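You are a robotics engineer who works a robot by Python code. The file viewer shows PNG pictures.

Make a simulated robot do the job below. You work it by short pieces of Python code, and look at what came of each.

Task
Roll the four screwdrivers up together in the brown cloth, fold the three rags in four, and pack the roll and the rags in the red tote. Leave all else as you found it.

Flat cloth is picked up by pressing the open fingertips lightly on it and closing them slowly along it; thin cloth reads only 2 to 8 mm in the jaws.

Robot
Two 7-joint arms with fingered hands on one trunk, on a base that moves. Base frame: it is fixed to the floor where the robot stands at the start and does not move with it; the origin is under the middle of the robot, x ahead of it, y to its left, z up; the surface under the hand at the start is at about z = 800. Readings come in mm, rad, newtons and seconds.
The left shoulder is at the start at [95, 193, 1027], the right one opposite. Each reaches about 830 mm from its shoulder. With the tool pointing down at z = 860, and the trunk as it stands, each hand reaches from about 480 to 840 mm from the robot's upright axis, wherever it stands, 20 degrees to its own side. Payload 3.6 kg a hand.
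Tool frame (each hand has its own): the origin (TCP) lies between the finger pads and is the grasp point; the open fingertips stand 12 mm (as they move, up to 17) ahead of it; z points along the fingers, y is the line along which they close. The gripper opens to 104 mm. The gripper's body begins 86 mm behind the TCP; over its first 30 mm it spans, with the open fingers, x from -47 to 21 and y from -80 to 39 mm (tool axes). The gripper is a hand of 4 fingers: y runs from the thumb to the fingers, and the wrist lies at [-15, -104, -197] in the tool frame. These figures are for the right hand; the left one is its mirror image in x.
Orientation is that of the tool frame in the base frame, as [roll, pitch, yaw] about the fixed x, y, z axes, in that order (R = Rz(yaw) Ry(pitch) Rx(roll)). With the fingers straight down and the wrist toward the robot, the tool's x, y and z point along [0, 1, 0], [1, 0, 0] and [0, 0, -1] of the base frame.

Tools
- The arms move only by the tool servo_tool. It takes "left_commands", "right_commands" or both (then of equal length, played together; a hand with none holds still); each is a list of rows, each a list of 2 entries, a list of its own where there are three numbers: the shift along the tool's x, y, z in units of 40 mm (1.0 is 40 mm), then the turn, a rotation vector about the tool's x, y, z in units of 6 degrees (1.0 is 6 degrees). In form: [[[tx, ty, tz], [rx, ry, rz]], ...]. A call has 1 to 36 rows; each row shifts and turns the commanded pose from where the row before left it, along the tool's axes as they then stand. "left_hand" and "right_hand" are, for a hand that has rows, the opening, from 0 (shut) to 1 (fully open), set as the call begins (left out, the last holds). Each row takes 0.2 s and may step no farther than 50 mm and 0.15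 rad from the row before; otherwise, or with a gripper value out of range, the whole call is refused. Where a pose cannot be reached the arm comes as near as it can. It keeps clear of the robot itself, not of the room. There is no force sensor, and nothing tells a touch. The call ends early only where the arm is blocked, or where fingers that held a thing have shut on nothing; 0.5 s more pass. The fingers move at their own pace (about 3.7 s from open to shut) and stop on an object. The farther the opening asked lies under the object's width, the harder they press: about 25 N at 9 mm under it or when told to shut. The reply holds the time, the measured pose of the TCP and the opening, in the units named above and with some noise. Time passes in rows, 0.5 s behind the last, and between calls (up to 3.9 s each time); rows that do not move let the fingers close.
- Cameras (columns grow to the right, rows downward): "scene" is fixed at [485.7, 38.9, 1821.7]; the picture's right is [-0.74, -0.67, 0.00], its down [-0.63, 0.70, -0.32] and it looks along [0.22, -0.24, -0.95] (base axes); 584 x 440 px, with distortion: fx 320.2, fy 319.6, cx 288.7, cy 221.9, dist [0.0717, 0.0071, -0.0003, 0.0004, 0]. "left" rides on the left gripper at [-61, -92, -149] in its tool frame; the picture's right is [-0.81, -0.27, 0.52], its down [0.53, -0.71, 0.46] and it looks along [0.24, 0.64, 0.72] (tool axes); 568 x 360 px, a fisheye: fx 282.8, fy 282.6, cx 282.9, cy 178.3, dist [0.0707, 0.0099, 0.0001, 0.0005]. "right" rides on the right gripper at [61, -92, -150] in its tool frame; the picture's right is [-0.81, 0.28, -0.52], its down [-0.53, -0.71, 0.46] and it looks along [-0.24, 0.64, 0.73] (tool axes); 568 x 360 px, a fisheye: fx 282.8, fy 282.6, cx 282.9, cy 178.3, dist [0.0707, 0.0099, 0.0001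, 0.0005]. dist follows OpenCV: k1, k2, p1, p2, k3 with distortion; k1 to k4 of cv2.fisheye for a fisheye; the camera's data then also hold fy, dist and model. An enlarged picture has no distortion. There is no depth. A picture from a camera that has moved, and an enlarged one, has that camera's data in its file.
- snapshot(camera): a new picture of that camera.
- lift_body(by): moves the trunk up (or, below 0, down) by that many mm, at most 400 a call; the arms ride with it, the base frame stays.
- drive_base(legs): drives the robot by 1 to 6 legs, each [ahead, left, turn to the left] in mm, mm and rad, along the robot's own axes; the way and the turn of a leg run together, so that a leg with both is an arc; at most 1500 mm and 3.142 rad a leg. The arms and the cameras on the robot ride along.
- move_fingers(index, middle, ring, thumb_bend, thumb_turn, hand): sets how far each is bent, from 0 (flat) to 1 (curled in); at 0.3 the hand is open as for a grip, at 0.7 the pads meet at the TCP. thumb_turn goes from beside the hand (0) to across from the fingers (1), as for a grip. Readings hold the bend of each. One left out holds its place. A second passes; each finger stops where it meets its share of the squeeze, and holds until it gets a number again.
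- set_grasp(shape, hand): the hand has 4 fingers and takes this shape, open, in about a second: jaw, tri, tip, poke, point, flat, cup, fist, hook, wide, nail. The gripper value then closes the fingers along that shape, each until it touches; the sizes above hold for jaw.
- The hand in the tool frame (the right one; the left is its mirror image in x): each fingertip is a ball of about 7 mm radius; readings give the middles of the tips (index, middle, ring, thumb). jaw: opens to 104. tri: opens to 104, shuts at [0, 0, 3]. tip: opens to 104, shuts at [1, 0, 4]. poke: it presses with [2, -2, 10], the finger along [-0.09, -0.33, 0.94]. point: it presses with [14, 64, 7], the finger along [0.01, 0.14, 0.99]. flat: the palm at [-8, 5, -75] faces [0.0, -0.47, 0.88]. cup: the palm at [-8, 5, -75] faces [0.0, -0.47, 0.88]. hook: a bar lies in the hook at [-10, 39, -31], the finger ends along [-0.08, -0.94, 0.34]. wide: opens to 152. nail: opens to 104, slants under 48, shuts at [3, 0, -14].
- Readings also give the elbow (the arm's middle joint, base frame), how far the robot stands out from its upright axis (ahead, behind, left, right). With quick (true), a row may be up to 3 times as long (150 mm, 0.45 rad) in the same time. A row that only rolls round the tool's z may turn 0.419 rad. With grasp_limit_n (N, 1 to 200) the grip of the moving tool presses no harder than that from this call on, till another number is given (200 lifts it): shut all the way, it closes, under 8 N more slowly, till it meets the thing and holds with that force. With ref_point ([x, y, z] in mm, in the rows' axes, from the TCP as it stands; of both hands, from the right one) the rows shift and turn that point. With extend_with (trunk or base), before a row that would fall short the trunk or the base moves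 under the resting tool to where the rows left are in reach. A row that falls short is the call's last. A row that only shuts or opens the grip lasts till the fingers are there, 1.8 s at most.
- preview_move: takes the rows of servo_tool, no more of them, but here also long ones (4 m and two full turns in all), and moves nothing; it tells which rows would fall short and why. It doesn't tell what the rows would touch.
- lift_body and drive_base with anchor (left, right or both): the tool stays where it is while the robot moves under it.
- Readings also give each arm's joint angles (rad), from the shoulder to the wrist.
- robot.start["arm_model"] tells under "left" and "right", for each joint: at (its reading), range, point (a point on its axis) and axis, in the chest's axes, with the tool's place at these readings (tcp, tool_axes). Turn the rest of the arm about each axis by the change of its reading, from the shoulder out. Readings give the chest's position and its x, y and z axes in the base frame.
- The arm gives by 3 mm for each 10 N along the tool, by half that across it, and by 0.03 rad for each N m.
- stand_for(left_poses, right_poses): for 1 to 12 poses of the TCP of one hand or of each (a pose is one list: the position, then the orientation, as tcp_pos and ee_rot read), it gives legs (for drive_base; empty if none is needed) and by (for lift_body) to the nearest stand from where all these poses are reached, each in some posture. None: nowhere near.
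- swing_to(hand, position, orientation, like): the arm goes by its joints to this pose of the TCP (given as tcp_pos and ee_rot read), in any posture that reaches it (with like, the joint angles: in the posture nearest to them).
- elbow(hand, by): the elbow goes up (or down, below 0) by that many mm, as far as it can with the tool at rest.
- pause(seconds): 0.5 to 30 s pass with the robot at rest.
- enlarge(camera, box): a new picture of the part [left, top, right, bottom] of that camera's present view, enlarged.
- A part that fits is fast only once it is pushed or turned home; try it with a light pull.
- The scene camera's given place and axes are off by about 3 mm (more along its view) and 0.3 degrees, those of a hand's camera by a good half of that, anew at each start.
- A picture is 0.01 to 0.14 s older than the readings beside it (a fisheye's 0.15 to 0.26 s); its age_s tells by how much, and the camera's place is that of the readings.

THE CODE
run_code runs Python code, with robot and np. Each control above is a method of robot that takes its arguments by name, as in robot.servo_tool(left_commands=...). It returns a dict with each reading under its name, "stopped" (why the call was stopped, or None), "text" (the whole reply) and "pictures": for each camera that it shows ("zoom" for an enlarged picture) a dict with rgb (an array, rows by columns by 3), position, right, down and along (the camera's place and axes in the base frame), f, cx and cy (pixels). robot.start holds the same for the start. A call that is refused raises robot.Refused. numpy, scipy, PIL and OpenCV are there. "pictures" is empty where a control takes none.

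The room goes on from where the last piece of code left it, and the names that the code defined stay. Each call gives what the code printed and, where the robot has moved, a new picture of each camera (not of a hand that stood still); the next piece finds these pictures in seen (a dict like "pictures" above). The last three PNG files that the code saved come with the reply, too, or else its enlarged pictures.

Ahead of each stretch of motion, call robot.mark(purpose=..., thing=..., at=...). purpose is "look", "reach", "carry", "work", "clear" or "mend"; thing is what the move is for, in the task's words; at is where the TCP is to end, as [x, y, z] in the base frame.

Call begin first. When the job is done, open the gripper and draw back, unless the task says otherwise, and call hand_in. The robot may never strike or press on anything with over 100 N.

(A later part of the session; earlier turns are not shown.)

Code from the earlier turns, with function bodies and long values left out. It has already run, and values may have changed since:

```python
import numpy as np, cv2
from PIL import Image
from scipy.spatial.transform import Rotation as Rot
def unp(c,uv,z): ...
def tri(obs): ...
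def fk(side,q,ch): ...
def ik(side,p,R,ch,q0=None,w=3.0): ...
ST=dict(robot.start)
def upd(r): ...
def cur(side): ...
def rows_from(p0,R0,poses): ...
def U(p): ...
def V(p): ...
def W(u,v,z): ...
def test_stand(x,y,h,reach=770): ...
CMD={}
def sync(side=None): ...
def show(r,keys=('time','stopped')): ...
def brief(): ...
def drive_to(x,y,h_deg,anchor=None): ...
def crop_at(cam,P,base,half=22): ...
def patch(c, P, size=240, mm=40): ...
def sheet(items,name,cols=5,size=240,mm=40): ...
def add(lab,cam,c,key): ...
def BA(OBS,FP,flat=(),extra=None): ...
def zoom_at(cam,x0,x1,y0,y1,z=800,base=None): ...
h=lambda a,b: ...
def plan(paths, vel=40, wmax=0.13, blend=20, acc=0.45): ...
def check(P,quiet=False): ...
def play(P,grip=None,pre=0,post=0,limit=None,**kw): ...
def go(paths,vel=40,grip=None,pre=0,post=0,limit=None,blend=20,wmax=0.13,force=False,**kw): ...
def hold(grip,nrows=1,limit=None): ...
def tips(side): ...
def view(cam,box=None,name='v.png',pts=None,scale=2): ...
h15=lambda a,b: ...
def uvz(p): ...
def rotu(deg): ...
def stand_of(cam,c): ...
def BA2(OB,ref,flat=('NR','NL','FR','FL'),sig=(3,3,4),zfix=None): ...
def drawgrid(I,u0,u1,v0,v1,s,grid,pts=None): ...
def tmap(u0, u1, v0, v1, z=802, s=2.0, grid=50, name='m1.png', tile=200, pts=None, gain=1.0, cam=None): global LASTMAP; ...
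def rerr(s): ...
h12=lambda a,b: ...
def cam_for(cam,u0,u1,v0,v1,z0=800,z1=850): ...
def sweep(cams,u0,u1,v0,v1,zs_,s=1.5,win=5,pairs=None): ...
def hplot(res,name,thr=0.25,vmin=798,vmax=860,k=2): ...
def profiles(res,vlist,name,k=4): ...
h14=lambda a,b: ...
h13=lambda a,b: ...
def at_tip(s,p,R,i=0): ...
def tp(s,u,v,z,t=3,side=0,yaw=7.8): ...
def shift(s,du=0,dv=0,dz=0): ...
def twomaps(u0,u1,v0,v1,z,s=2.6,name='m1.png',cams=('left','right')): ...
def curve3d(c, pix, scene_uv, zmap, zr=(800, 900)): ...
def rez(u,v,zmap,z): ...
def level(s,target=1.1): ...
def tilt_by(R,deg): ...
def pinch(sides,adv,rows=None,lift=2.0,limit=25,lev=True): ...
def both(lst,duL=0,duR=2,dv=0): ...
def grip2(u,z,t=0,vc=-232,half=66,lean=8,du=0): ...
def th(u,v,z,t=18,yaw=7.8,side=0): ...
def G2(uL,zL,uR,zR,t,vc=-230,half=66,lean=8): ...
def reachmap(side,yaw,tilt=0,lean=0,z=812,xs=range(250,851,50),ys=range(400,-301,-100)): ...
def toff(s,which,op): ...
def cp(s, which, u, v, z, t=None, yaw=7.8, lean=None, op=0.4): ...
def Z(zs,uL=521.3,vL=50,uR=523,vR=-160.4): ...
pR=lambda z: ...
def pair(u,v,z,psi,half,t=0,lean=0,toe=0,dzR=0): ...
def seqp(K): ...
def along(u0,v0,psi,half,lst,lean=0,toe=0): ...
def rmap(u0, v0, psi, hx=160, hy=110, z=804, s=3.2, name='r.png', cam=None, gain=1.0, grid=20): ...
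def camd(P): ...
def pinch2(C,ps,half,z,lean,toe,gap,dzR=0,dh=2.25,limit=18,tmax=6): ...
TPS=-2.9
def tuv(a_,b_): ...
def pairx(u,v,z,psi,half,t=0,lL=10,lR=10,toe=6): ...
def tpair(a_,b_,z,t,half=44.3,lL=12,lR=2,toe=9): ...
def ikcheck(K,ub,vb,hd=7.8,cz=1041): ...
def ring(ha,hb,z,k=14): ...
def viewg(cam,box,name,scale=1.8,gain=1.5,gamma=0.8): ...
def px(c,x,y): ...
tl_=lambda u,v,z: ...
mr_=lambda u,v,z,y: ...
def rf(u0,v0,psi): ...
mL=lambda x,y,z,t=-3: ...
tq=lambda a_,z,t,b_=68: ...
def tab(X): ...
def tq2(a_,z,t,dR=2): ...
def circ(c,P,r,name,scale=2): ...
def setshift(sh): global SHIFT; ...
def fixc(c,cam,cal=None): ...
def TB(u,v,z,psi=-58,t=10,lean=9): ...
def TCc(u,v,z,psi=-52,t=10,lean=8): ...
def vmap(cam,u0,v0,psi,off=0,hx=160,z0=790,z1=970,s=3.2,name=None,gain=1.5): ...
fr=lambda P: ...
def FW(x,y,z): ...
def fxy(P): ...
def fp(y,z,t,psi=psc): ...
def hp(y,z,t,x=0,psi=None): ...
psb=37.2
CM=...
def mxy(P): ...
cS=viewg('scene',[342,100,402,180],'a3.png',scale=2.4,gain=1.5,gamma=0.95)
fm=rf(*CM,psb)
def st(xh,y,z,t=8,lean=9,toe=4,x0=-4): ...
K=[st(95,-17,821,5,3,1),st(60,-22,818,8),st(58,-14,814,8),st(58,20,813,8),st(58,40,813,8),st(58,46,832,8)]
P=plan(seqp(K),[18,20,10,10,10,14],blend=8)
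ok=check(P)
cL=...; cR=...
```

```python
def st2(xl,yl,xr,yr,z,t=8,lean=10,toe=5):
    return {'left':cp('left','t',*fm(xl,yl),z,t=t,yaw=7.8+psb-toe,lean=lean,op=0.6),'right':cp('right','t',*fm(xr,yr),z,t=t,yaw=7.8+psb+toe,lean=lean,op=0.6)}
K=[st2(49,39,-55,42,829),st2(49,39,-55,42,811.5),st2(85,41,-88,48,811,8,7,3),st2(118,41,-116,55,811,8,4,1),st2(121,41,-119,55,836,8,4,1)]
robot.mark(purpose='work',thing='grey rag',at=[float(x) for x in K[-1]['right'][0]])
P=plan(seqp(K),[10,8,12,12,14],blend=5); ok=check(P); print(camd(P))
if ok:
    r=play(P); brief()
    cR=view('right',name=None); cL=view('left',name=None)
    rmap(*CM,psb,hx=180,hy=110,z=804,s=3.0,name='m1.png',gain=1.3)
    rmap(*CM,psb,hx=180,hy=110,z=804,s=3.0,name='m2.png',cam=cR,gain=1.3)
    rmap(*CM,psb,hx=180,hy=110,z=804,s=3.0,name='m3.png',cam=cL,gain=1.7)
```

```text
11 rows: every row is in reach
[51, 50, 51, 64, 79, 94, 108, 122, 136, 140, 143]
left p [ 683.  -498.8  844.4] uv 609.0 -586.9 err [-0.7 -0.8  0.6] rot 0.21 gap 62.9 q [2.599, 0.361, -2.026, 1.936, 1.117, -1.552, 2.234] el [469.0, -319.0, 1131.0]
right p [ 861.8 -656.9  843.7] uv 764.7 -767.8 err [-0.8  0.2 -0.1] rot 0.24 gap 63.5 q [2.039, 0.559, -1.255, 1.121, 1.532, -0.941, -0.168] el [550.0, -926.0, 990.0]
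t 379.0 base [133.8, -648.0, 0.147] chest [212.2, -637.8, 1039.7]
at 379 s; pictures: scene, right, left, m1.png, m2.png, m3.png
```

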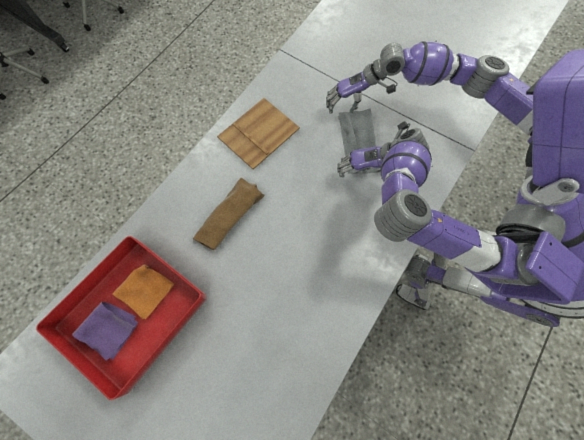

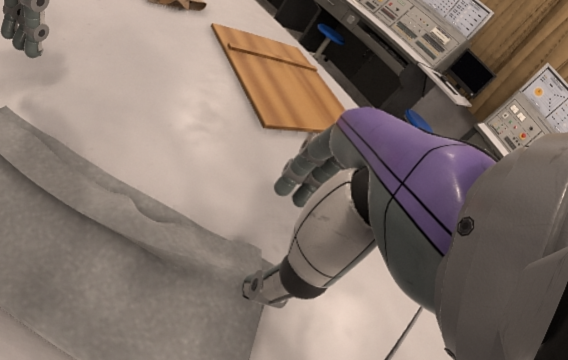

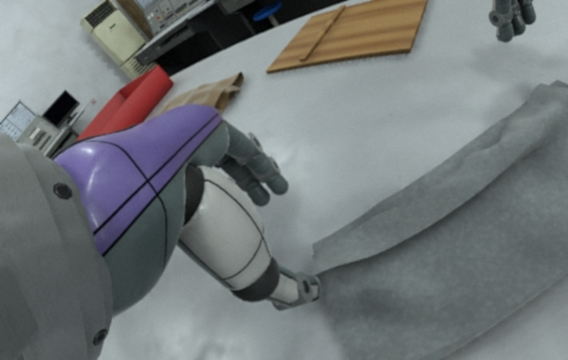

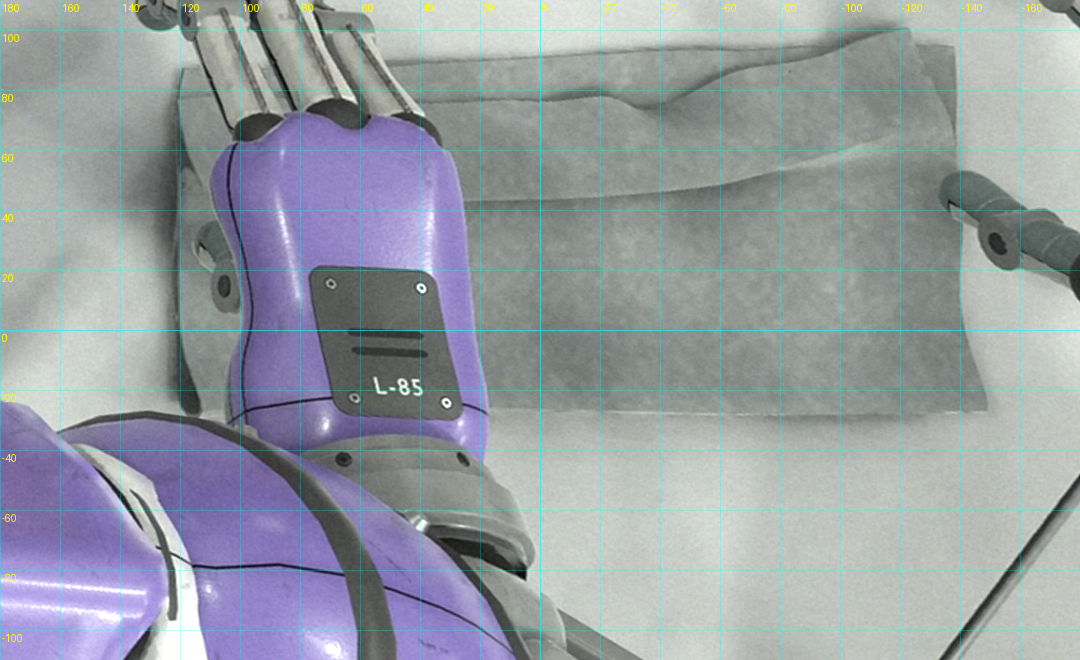

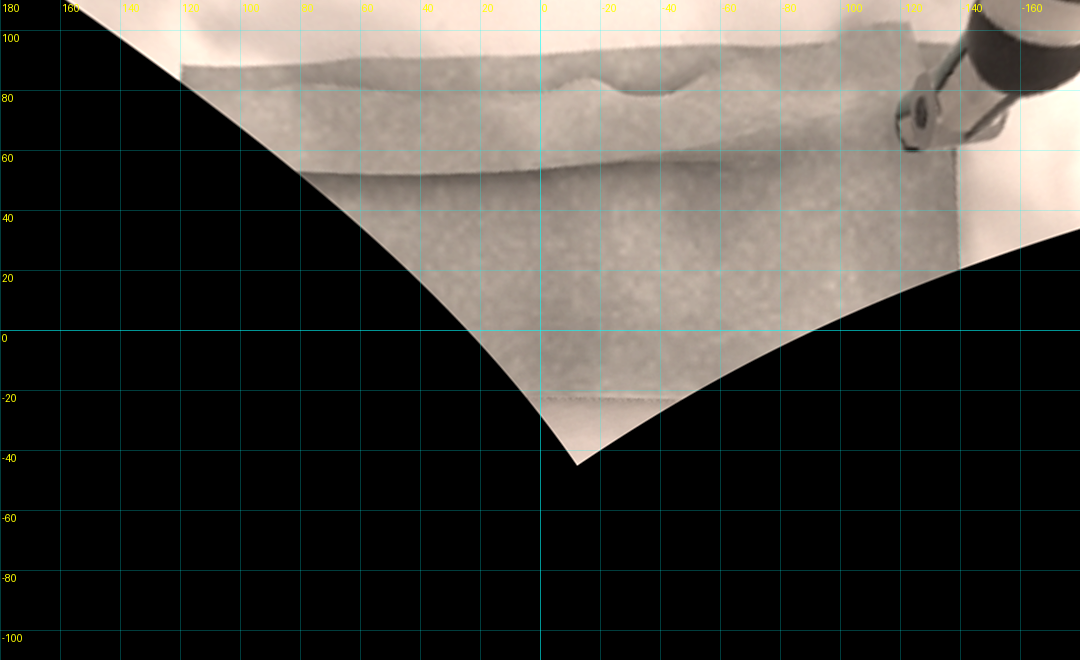

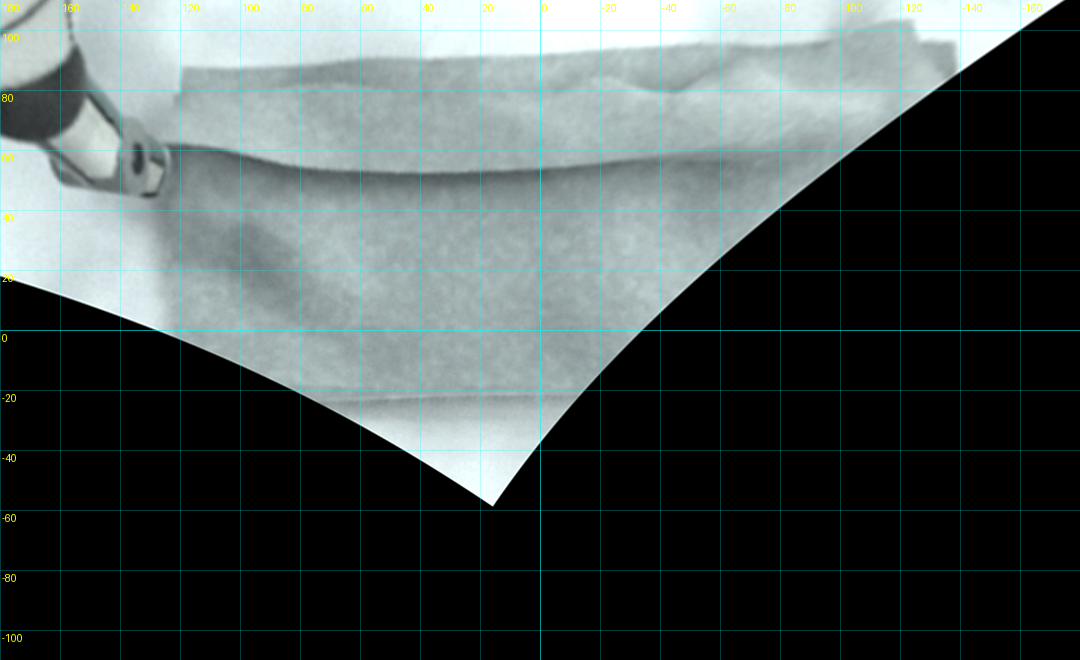

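```python
C2=fm(-10,30.5); ps2=psb-88; HF2=39.0; LN2=13; TO2=7; print(C2,ps2)
Cn=fm(-2,62)
K=[pair(*Cn,868,20,98,6,6,2),pair(*(0.6*Cn+0.4*C2),872,-5,70,5,9,4),pair(*(0.25*Cn+0.75*C2),866,-30,50,3,12,6),pair(*C2,850,ps2,HF2,2,LN2,TO2)]
robot.mark(purpose='reach',thing='grey rag',at=[float(x) for x in pair(*C2,812,ps2,HF2,2,LN2,TO2)['right'][0]])
P=plan(seqp(K),36,blend=30); ok=check(P); print(camd(P))
if ok and min(camd(P))>=40:
    r=play(P); brief()
    cR=view('right',name=None); cL=view('left',name=None)
    rmap(*C2,ps2,hx=110,hy=160,z=805,s=2.8,name='m1.png',gain=1.3)
    I1=rmap(*C2,ps2,hx=110,hy=160,z=805,s=2.8,name=None,cam=cL,gain=1.7); I2=rmap(*C2,ps2,hx=110,hy=160,z=805,s=2.8,name=None,cam=cR,gain=1.3)
    I=Image.new('RGB',(I1.width*2,I1.height)); I.paste(I1,(0,0)); I.paste(I2,(I1.width,0)); I.save('m2.png')
```

```text
[ 650.50501229 -719.16097222] -50.8
14 rows: every row is in reach
[136, 123, 113, 103, 93, 85, 79, 73, 68, 65, 61, 56, 52, 51]
left p [ 769.1 -597.3  851.1] uv 680.9 -696.2 err [ 0.4 -1.6  1.1] rot 0.21 gap 62.9 q [2.234, 0.326, -1.597, 1.096, 2.011, -0.963, -0.304] el [492.0, -329.0, 1036.0]
right p [ 715.1 -652.7  850. ] uv 619.9 -743.7 err [-0.4  0.   0. ] rot 0.24 gap 63.5 q [2.117, 0.543, -1.447, 1.951, 0.822, -1.857, 2.101] el [554.0, -921.0, 1007.0]
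t 382.3 base [133.8, -648.1, 0.147] chest [212.0, -637.9, 1040.5]
at 382 s; pictures: scene, right, left, m1.png, m2.png
```

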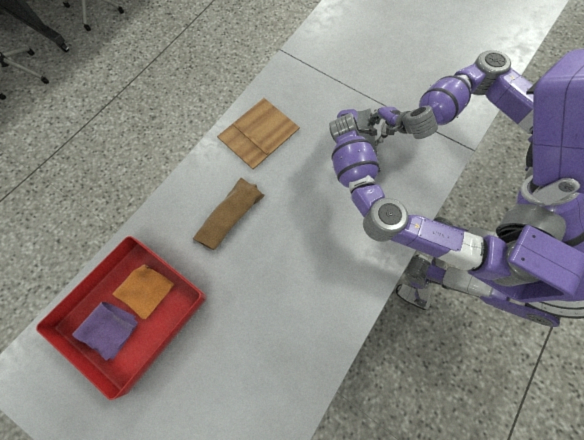

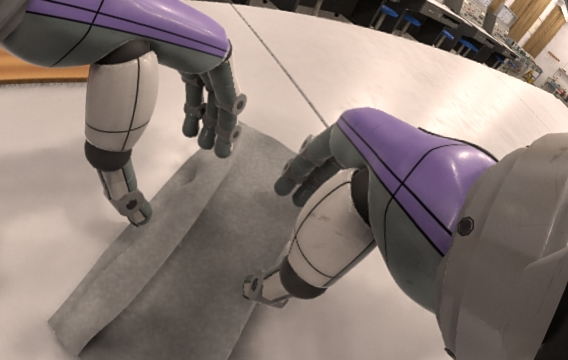

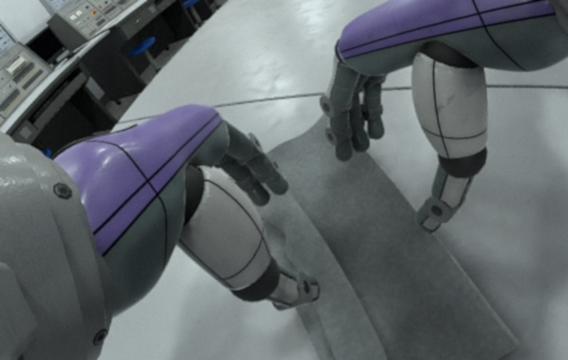

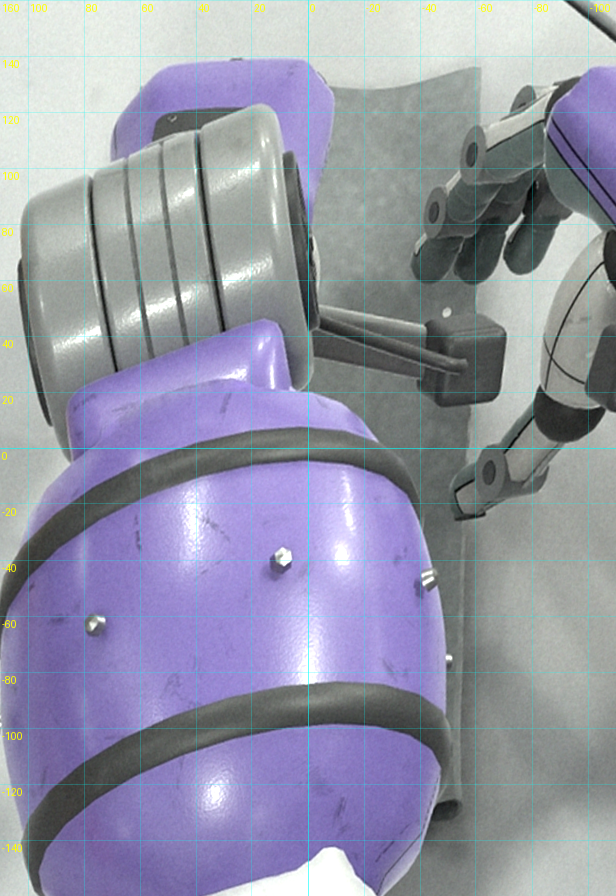

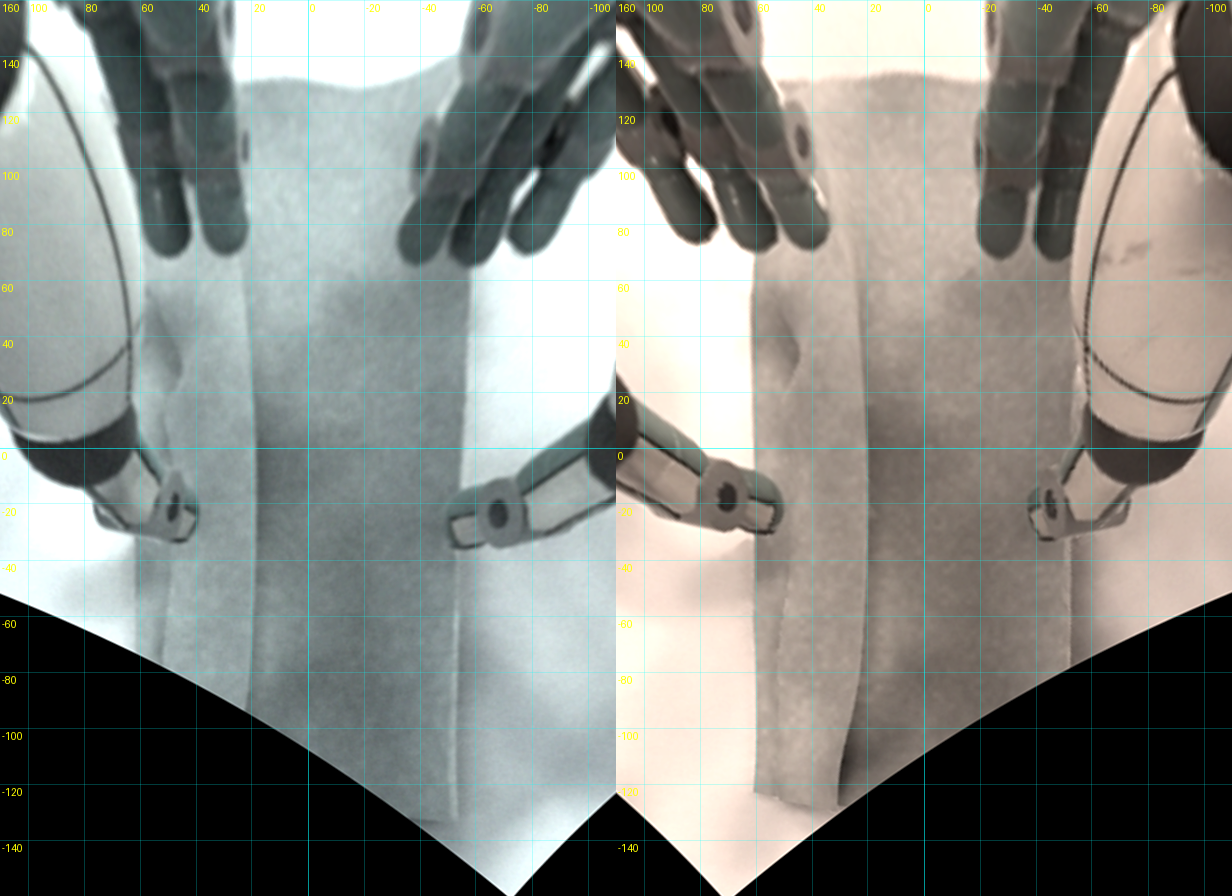

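```python
C2=rf(*C2,ps2)(0,2.5)
K=[pair(*C2,826,ps2,HF2,2.1,LN2,TO2),pair(*C2,812.8,ps2,HF2,2.1,LN2,TO2)]
r=go(seqp(K),[16,7],blend=6)
def cxy(P):
    a_=np.radians(ps2); d=uvz(P)[:2]-C2; return np.array([d@[-np.sin(a_),np.cos(a_)],d@[np.cos(a_),np.sin(a_)],P[2]]).round(1)
for s in('left','right'): print(s,[cxy(t_).tolist() for t_ in tips(s)],rerr(s),ST[s+'_finger_gap'],'lev',level(s))
a1=view('right',name='a1.png'); a2=view('left',name='a2.png')
```

```text
4 rows: every row is in reach
left [[27.5, 38.2, 814.6], [44.4, 40.5, 810.2], [60.7, 43.5, 810.2], [42.0, -37.0, 811.1]] ([-0.18, 0.11, -0.29], [0.6, -0.9, 2.6]) 63.2 lev -0.17079643107172754
right [[-27.6, 37.2, 814.3], [-43.9, 38.5, 811.0], [-60.4, 42.0, 810.7], [-43.2, -39.1, 811.3]] ([-0.18, 0.08, -0.22], [-0.3, 0.1, 2.5]) 63.5 lev -0.5758271372301225
at 384 s; pictures: scene, right, left, a1.png, a2.png
```

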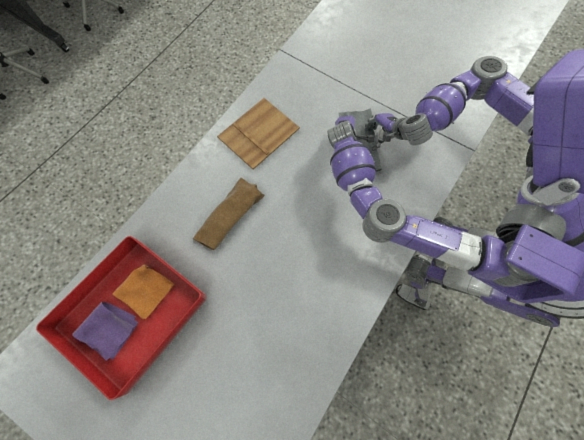

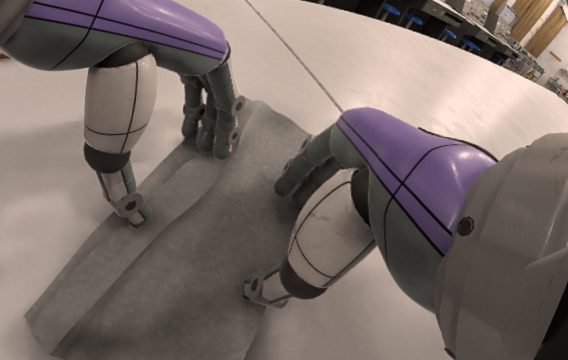

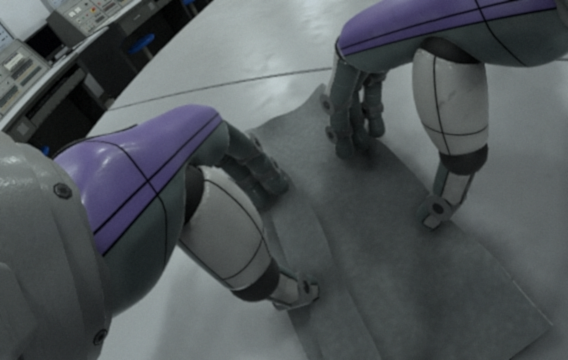

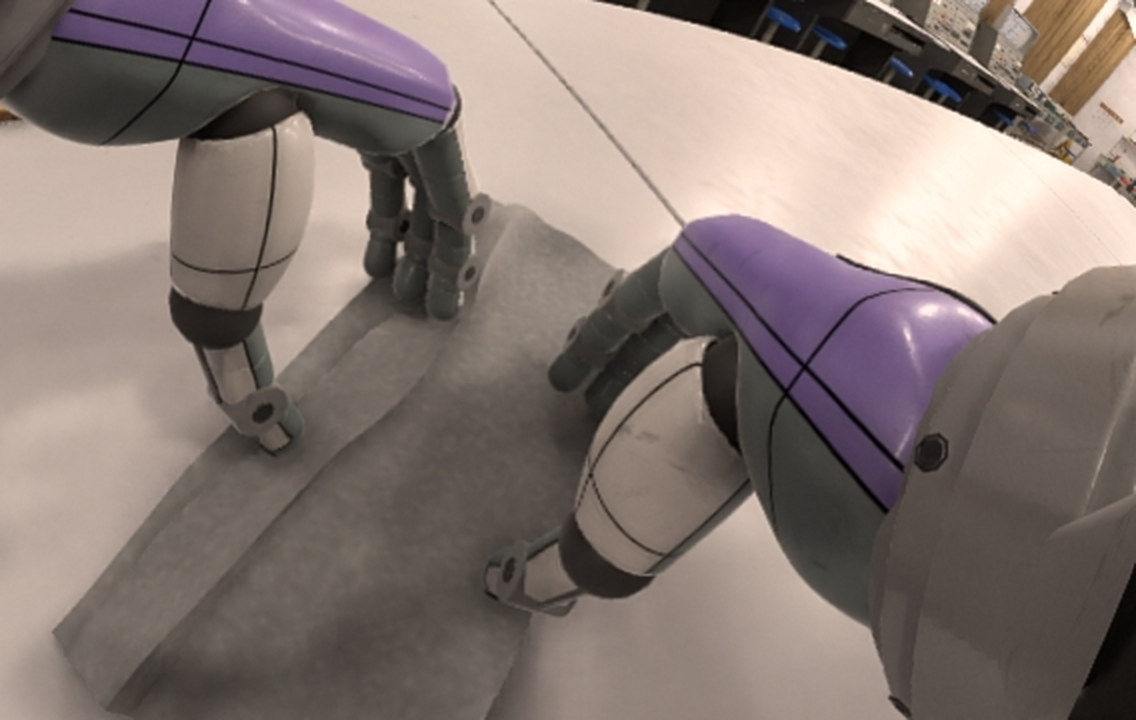

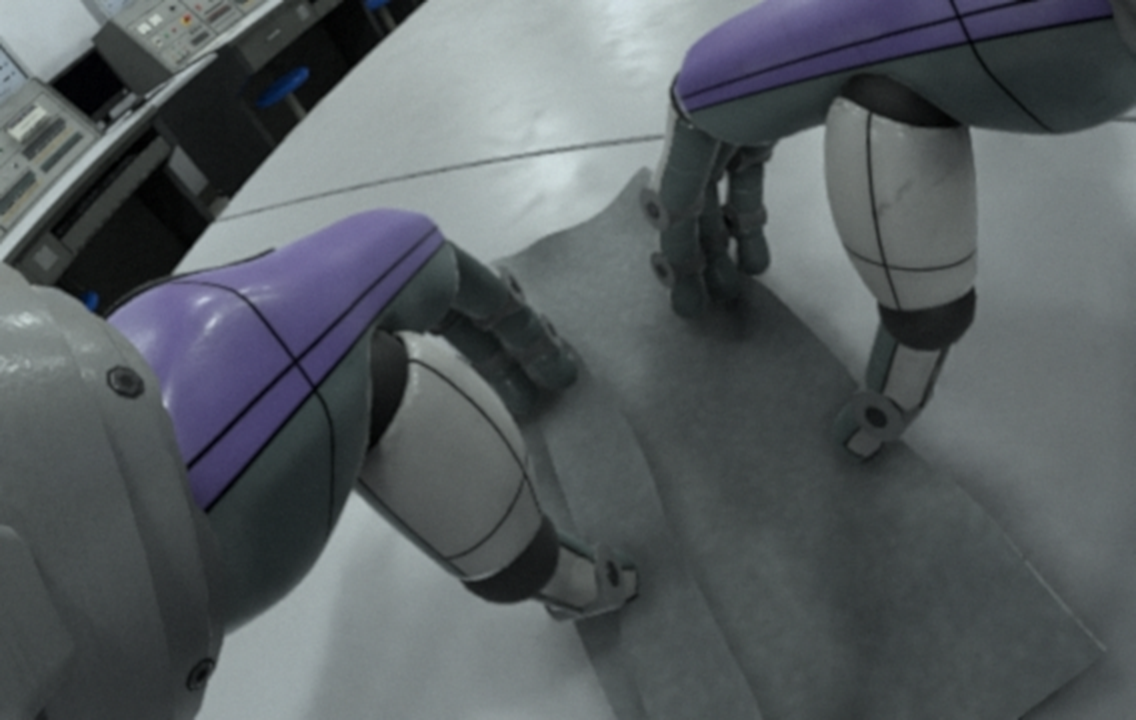

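```python
robot.mark(purpose='work',thing='grey rag',at=[float(x) for x in CMD['right'][0]])
pinch2(C2,ps2,HF2,812.8,LN2,TO2,63,0,2.4)
print(ST['left_finger_gap'],ST['right_finger_gap'])
a1=viewg('right',[20,90,330,360],'a1.png',scale=2,gain=1.5,gamma=0.85); a2=viewg('left',[240,90,550,360],'a2.png',scale=2,gain=2.0,gamma=0.85)
```

```text
left bend [0.7, 0.71, 0.72, 0.68, 1.0] [[-8.9, 3.1, 4.3], [12.2, 3.1, 4.5], [27.8, -1.9, 0.3], [0.2, -11.1, 3.8]] ([-0.14, 0.1, -0.05], [0.7, -1.5, 1.9])
right bend [0.71, 0.71, 0.72, 0.67, 1.0] [[6.7, 0.8, 3.9], [-10.6, 3.2, 3.6], [-28.9, -0.3, 0.7], [-0.2, -14.2, 2.7]] ([-0.09, 0.32, -0.1], [-0.4, -0.5, 1.1])
0.0 0.0
at 387 s; pictures: scene, right, left, a1.png, a2.png
```

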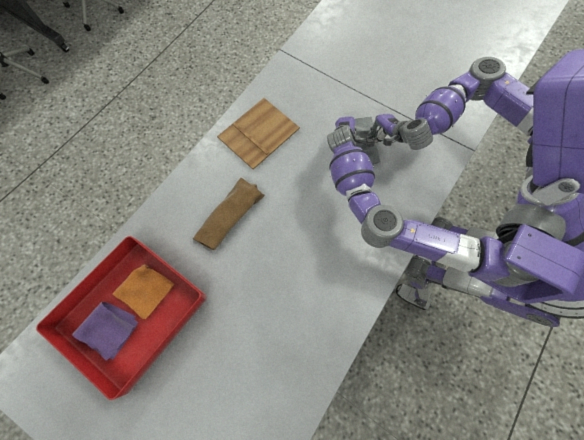

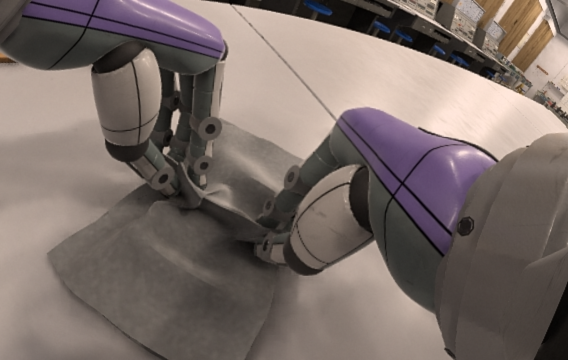

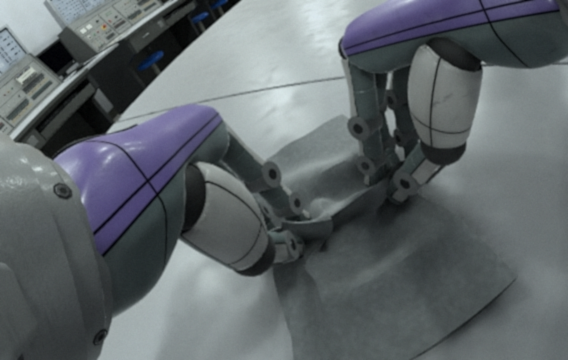

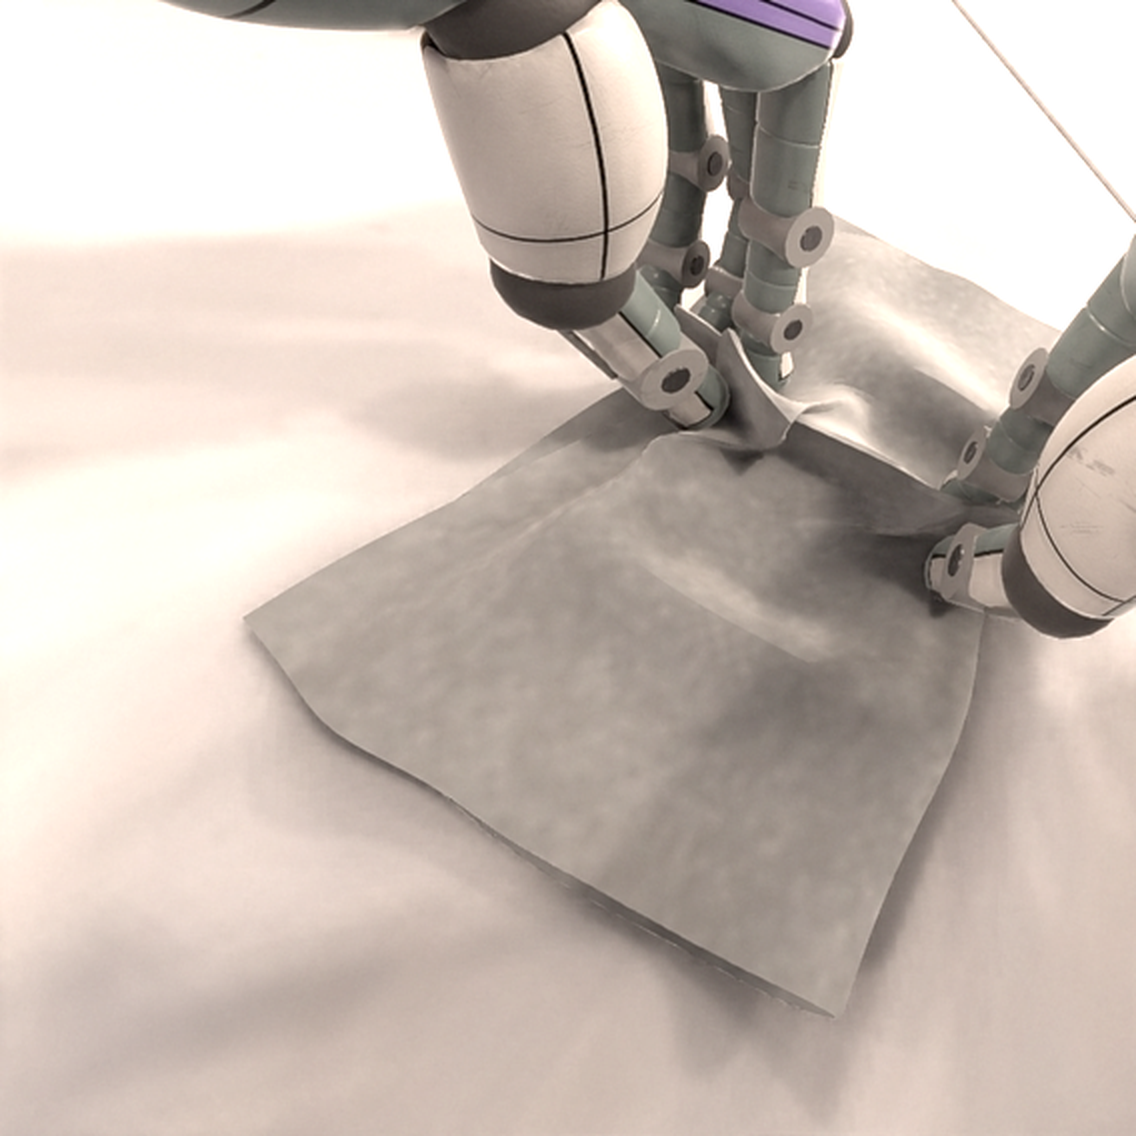

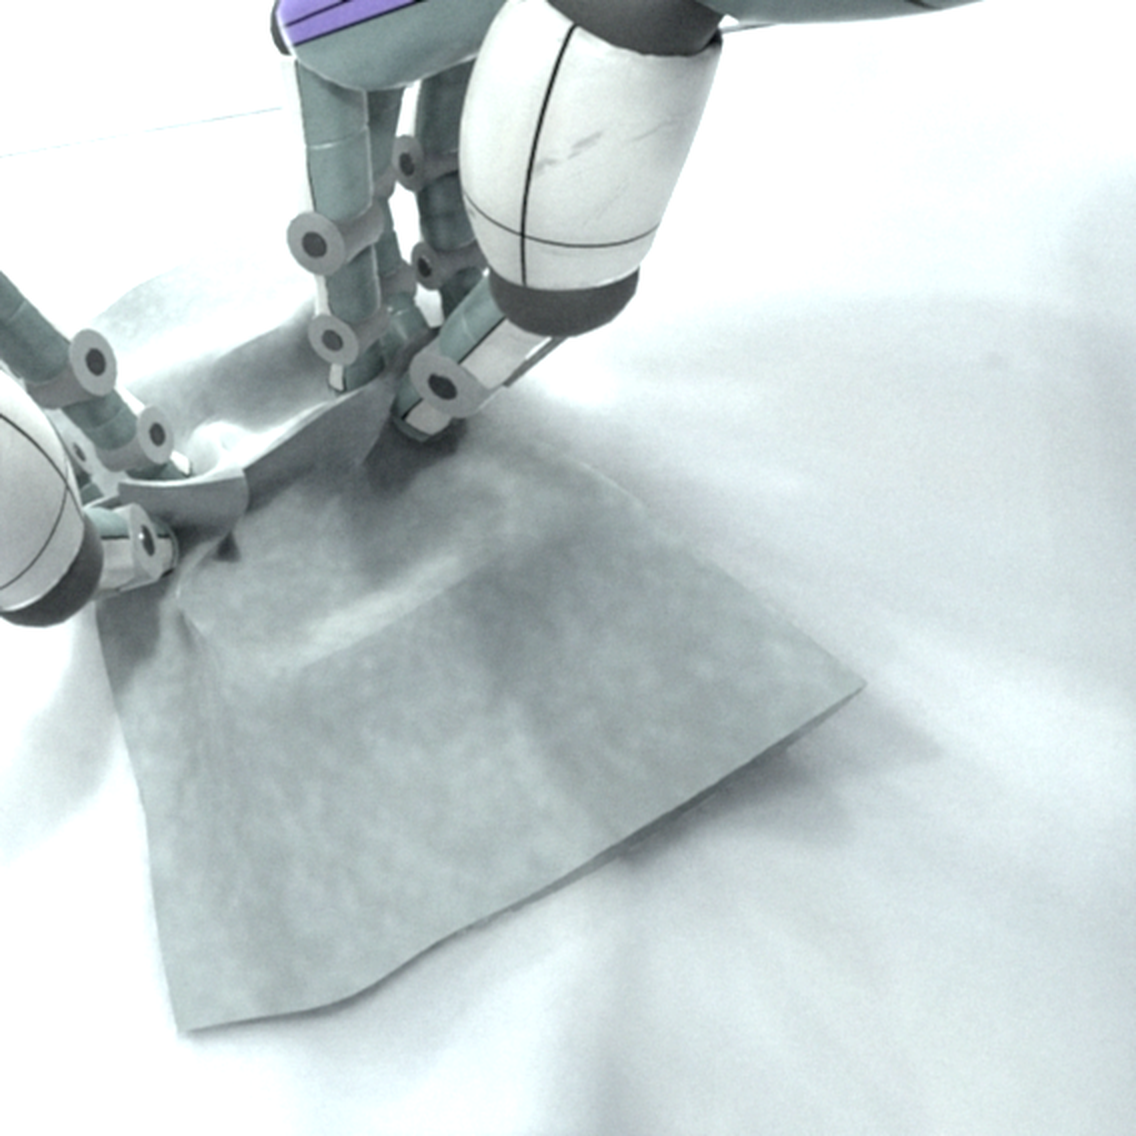

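```python
BT=W(151,122,0); HT=6.0
def rel(K):
    # poses wanted at the tote stand, expressed for the present stand
    bx,by,bh=ST['robot x, y, heading']; Rz=Rot.from_euler('z',bh-np.radians(HT)).as_matrix()
    return {s:(np.array([bx,by,0])+Rz@(p-BT),Rz@R) for s,(p,R) in K.items()}
tg=lambda a_,z,t,b_=-64:pairx(*tuv(a_,b_),z,TPS,39.5,t,16,9,8)
Kend=rel(tg(-78,1000,2)); ce=(uvz(Kend['left'][0])+uvz(Kend['right'][0]))/2; print(ce)
K=[pair(*C2,832,ps2,HF2,5,LN2,TO2),pair(*C2,885,ps2,HF2,3,LN2,TO2),pairx(*(0.75*C2+0.25*ce[:2]),945,-36,39.3,2,14,12,7.5),Kend]
robot.mark(purpose='carry',thing='grey rag',at=[float(x) for x in tg(55,838,14)['right'][0]])
P=plan(seqp(K),[8,18,26,28],blend=24,wmax=0.1); ok=check(P); print(camd(P))
if ok:
    r=play(P); brief()
    a1=view('right',name='a1.png'); a2=view('left',name='a2.png'); a3=view('scene',[280,70,400,180],name='a3.png')
```

```text
[ 727.75 -631.8  1000.  ]
15 rows: every row is in reach
[53, 53, 52, 52, 51, 51, 52, 52, 51, 50, 49, 49, 50, 51, 52]
left p [ 802.1 -489.5 1000.4] uv 728.2 -593.8 err [ 0.4 -1.5  0.4] rot 0.41 gap 0.0 q [2.667, 0.508, -1.843, 1.286, 1.756, -0.946, 0.74] el [439.0, -282.0, 1149.1]
right p [ 811.7 -566.2 1000.5] uv 727.3 -671.1 err [-0.1  0.2  0.5] rot 0.14 gap 0.0 q [2.386, 0.349, -1.323, 1.239, 1.253, -1.33, 0.827] el [561.0, -863.0, 1090.0]
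t 390.7 base [133.8, -648.1, 0.147] chest [212.2, -637.9, 1040.4]
at 391 s; pictures: scene, right, left, a1.png, a2.png, a3.png
```

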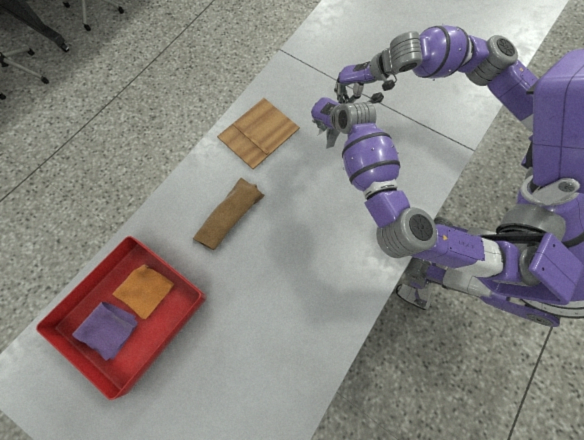

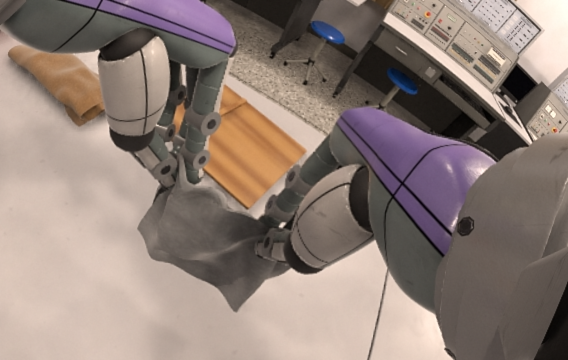

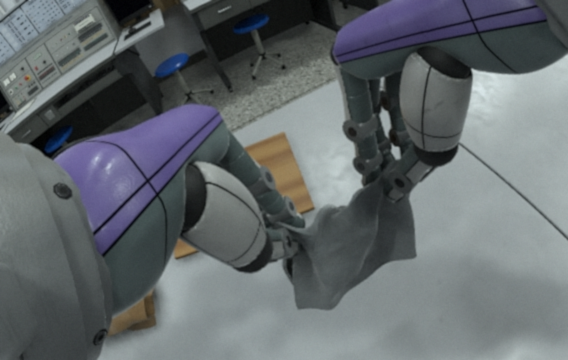

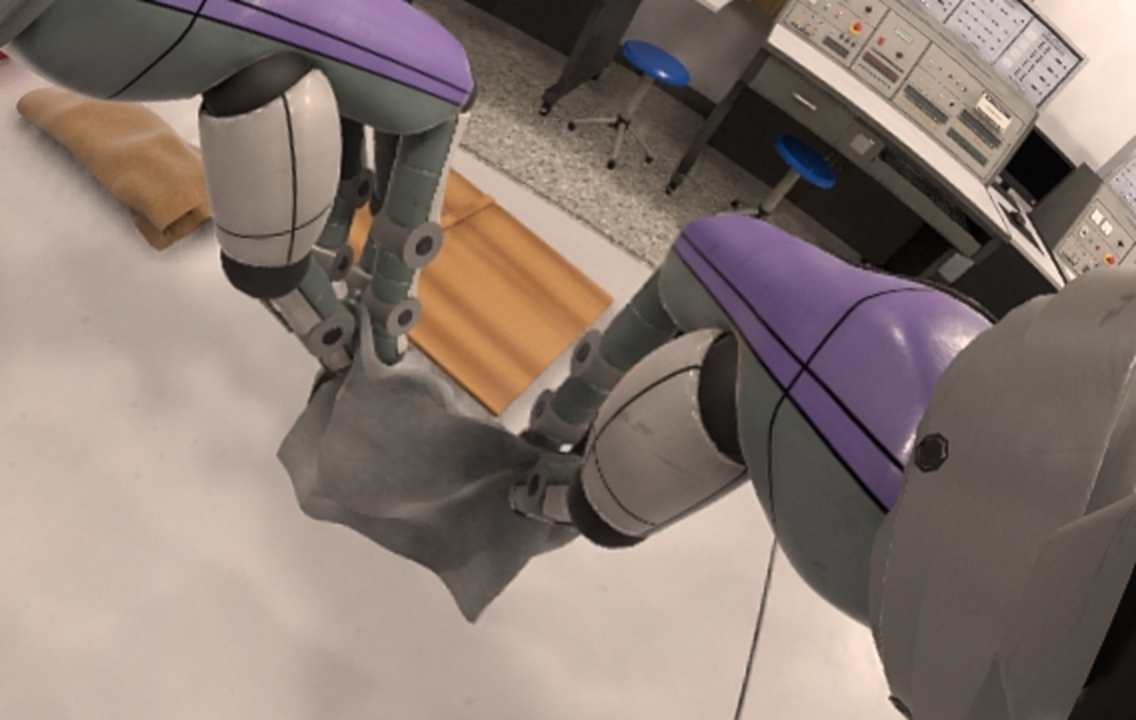

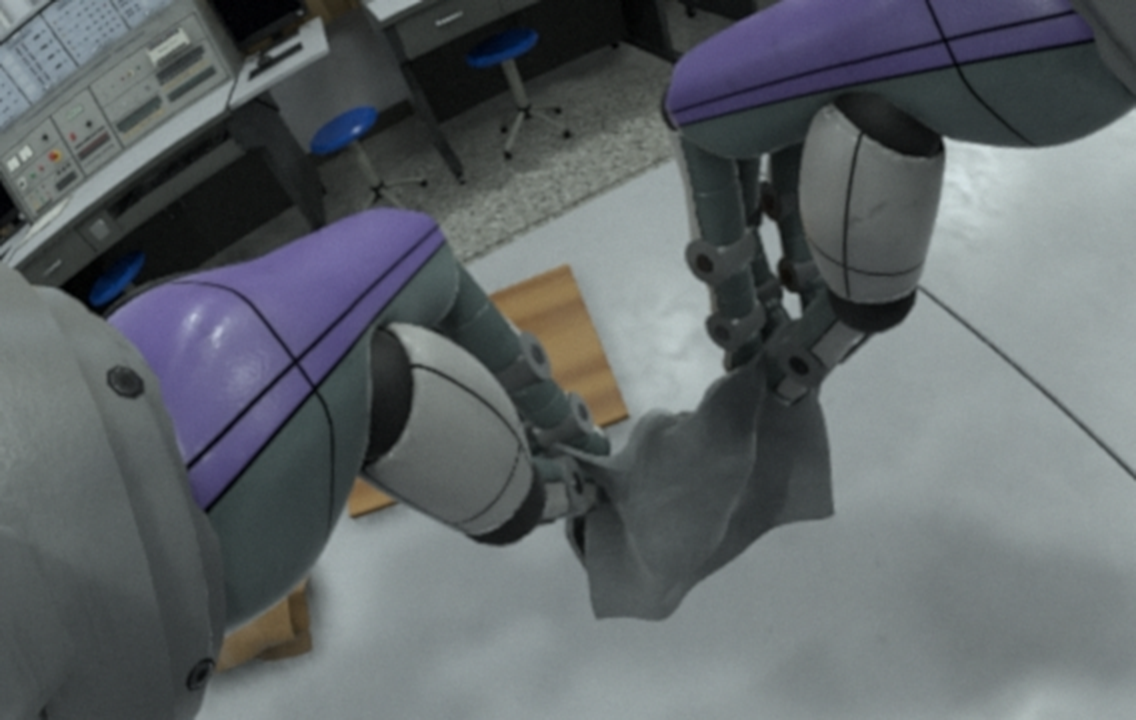

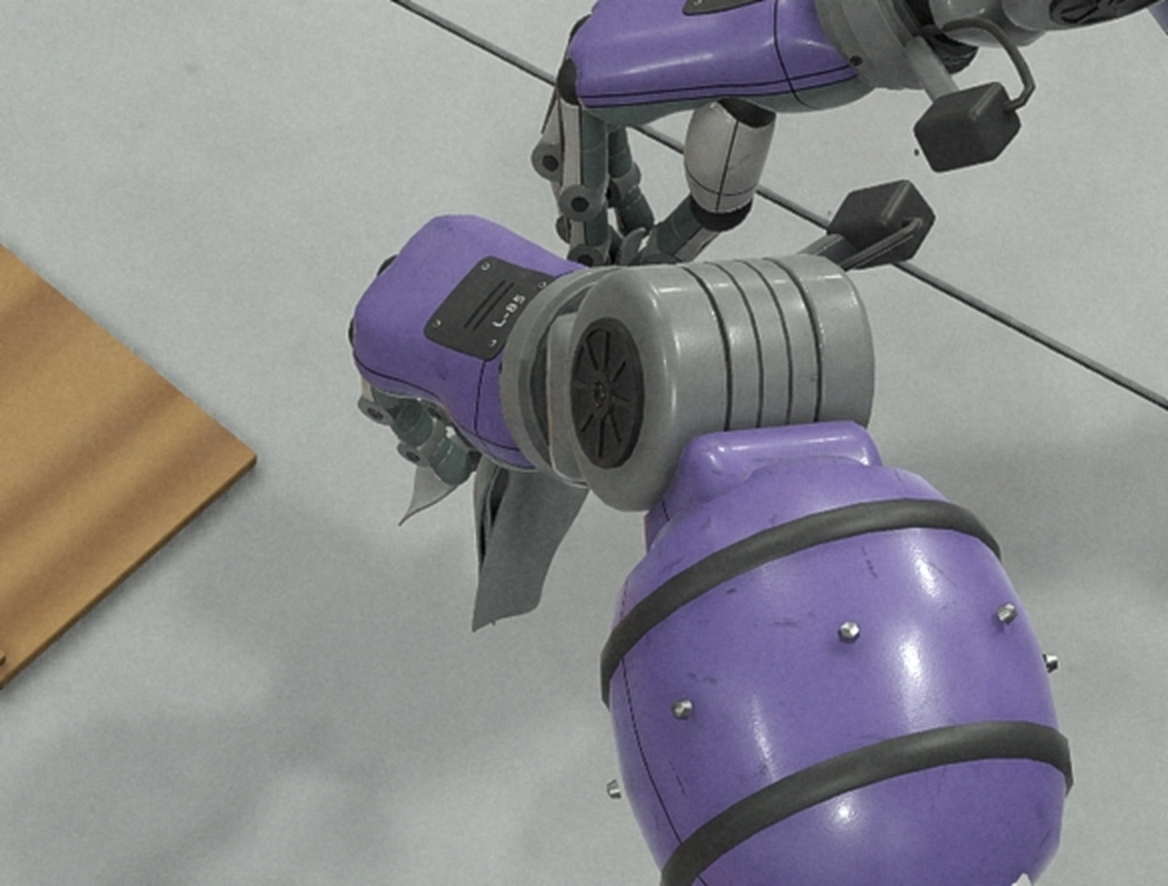

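```python
gR=viewg('right',[120,150,310,325],'a1.png',scale=1.7,gain=1.5,gamma=0.85); gL=viewg('left',[255,160,445,325],'a2.png',scale=1.7,gain=2.0,gamma=0.85)
gS=viewg('scene',[312,112,352,152],'a3.png',scale=2.2,gain=1.4,gamma=0.9)
pl,pr=cur('left')[0],cur('right')[0]; cc=(pl+pr)/2; ex=(pl-pr)/np.linalg.norm(pl-pr); ey=np.cross(ex,[0,0,1])
hx=lambda P:np.array([(P-cc)@ex,(P-cc)@ey,P[2]-cc[2]]).round(1)
for nm,q in (('far',(400,525)),('near',(472,632))):
    print(nm,[hx(unp(a3,h(*q),z)).tolist() for z in (890,905,920,935)])
P,res=tri([(a1,h(278,455)),(a2,h(596,617))]); print('near left corner',hx(P),res)
P,res=tri([(a1,h(472,622)),(a2,h(834,516))]); print('near right corner',hx(P),res)
```

```text
far [[35.5, 36.9, -110.5], [44.7, 32.3, -95.5], [53.9, 27.7, -80.5], [63.0, 23.1, -65.5]]
near [[61.5, -15.5, -110.4], [70.3, -19.3, -95.5], [79.0, -23.0, -80.5], [87.8, -26.8, -65.5]]
near left corner [  68.2  -12.  -111.9] [0.8, 0.8]
near right corner [ -54.5  -28.8 -108.2] [1.5, 1.5]
at 391 s; pictures: a1.png, a2.png, a3.png
```

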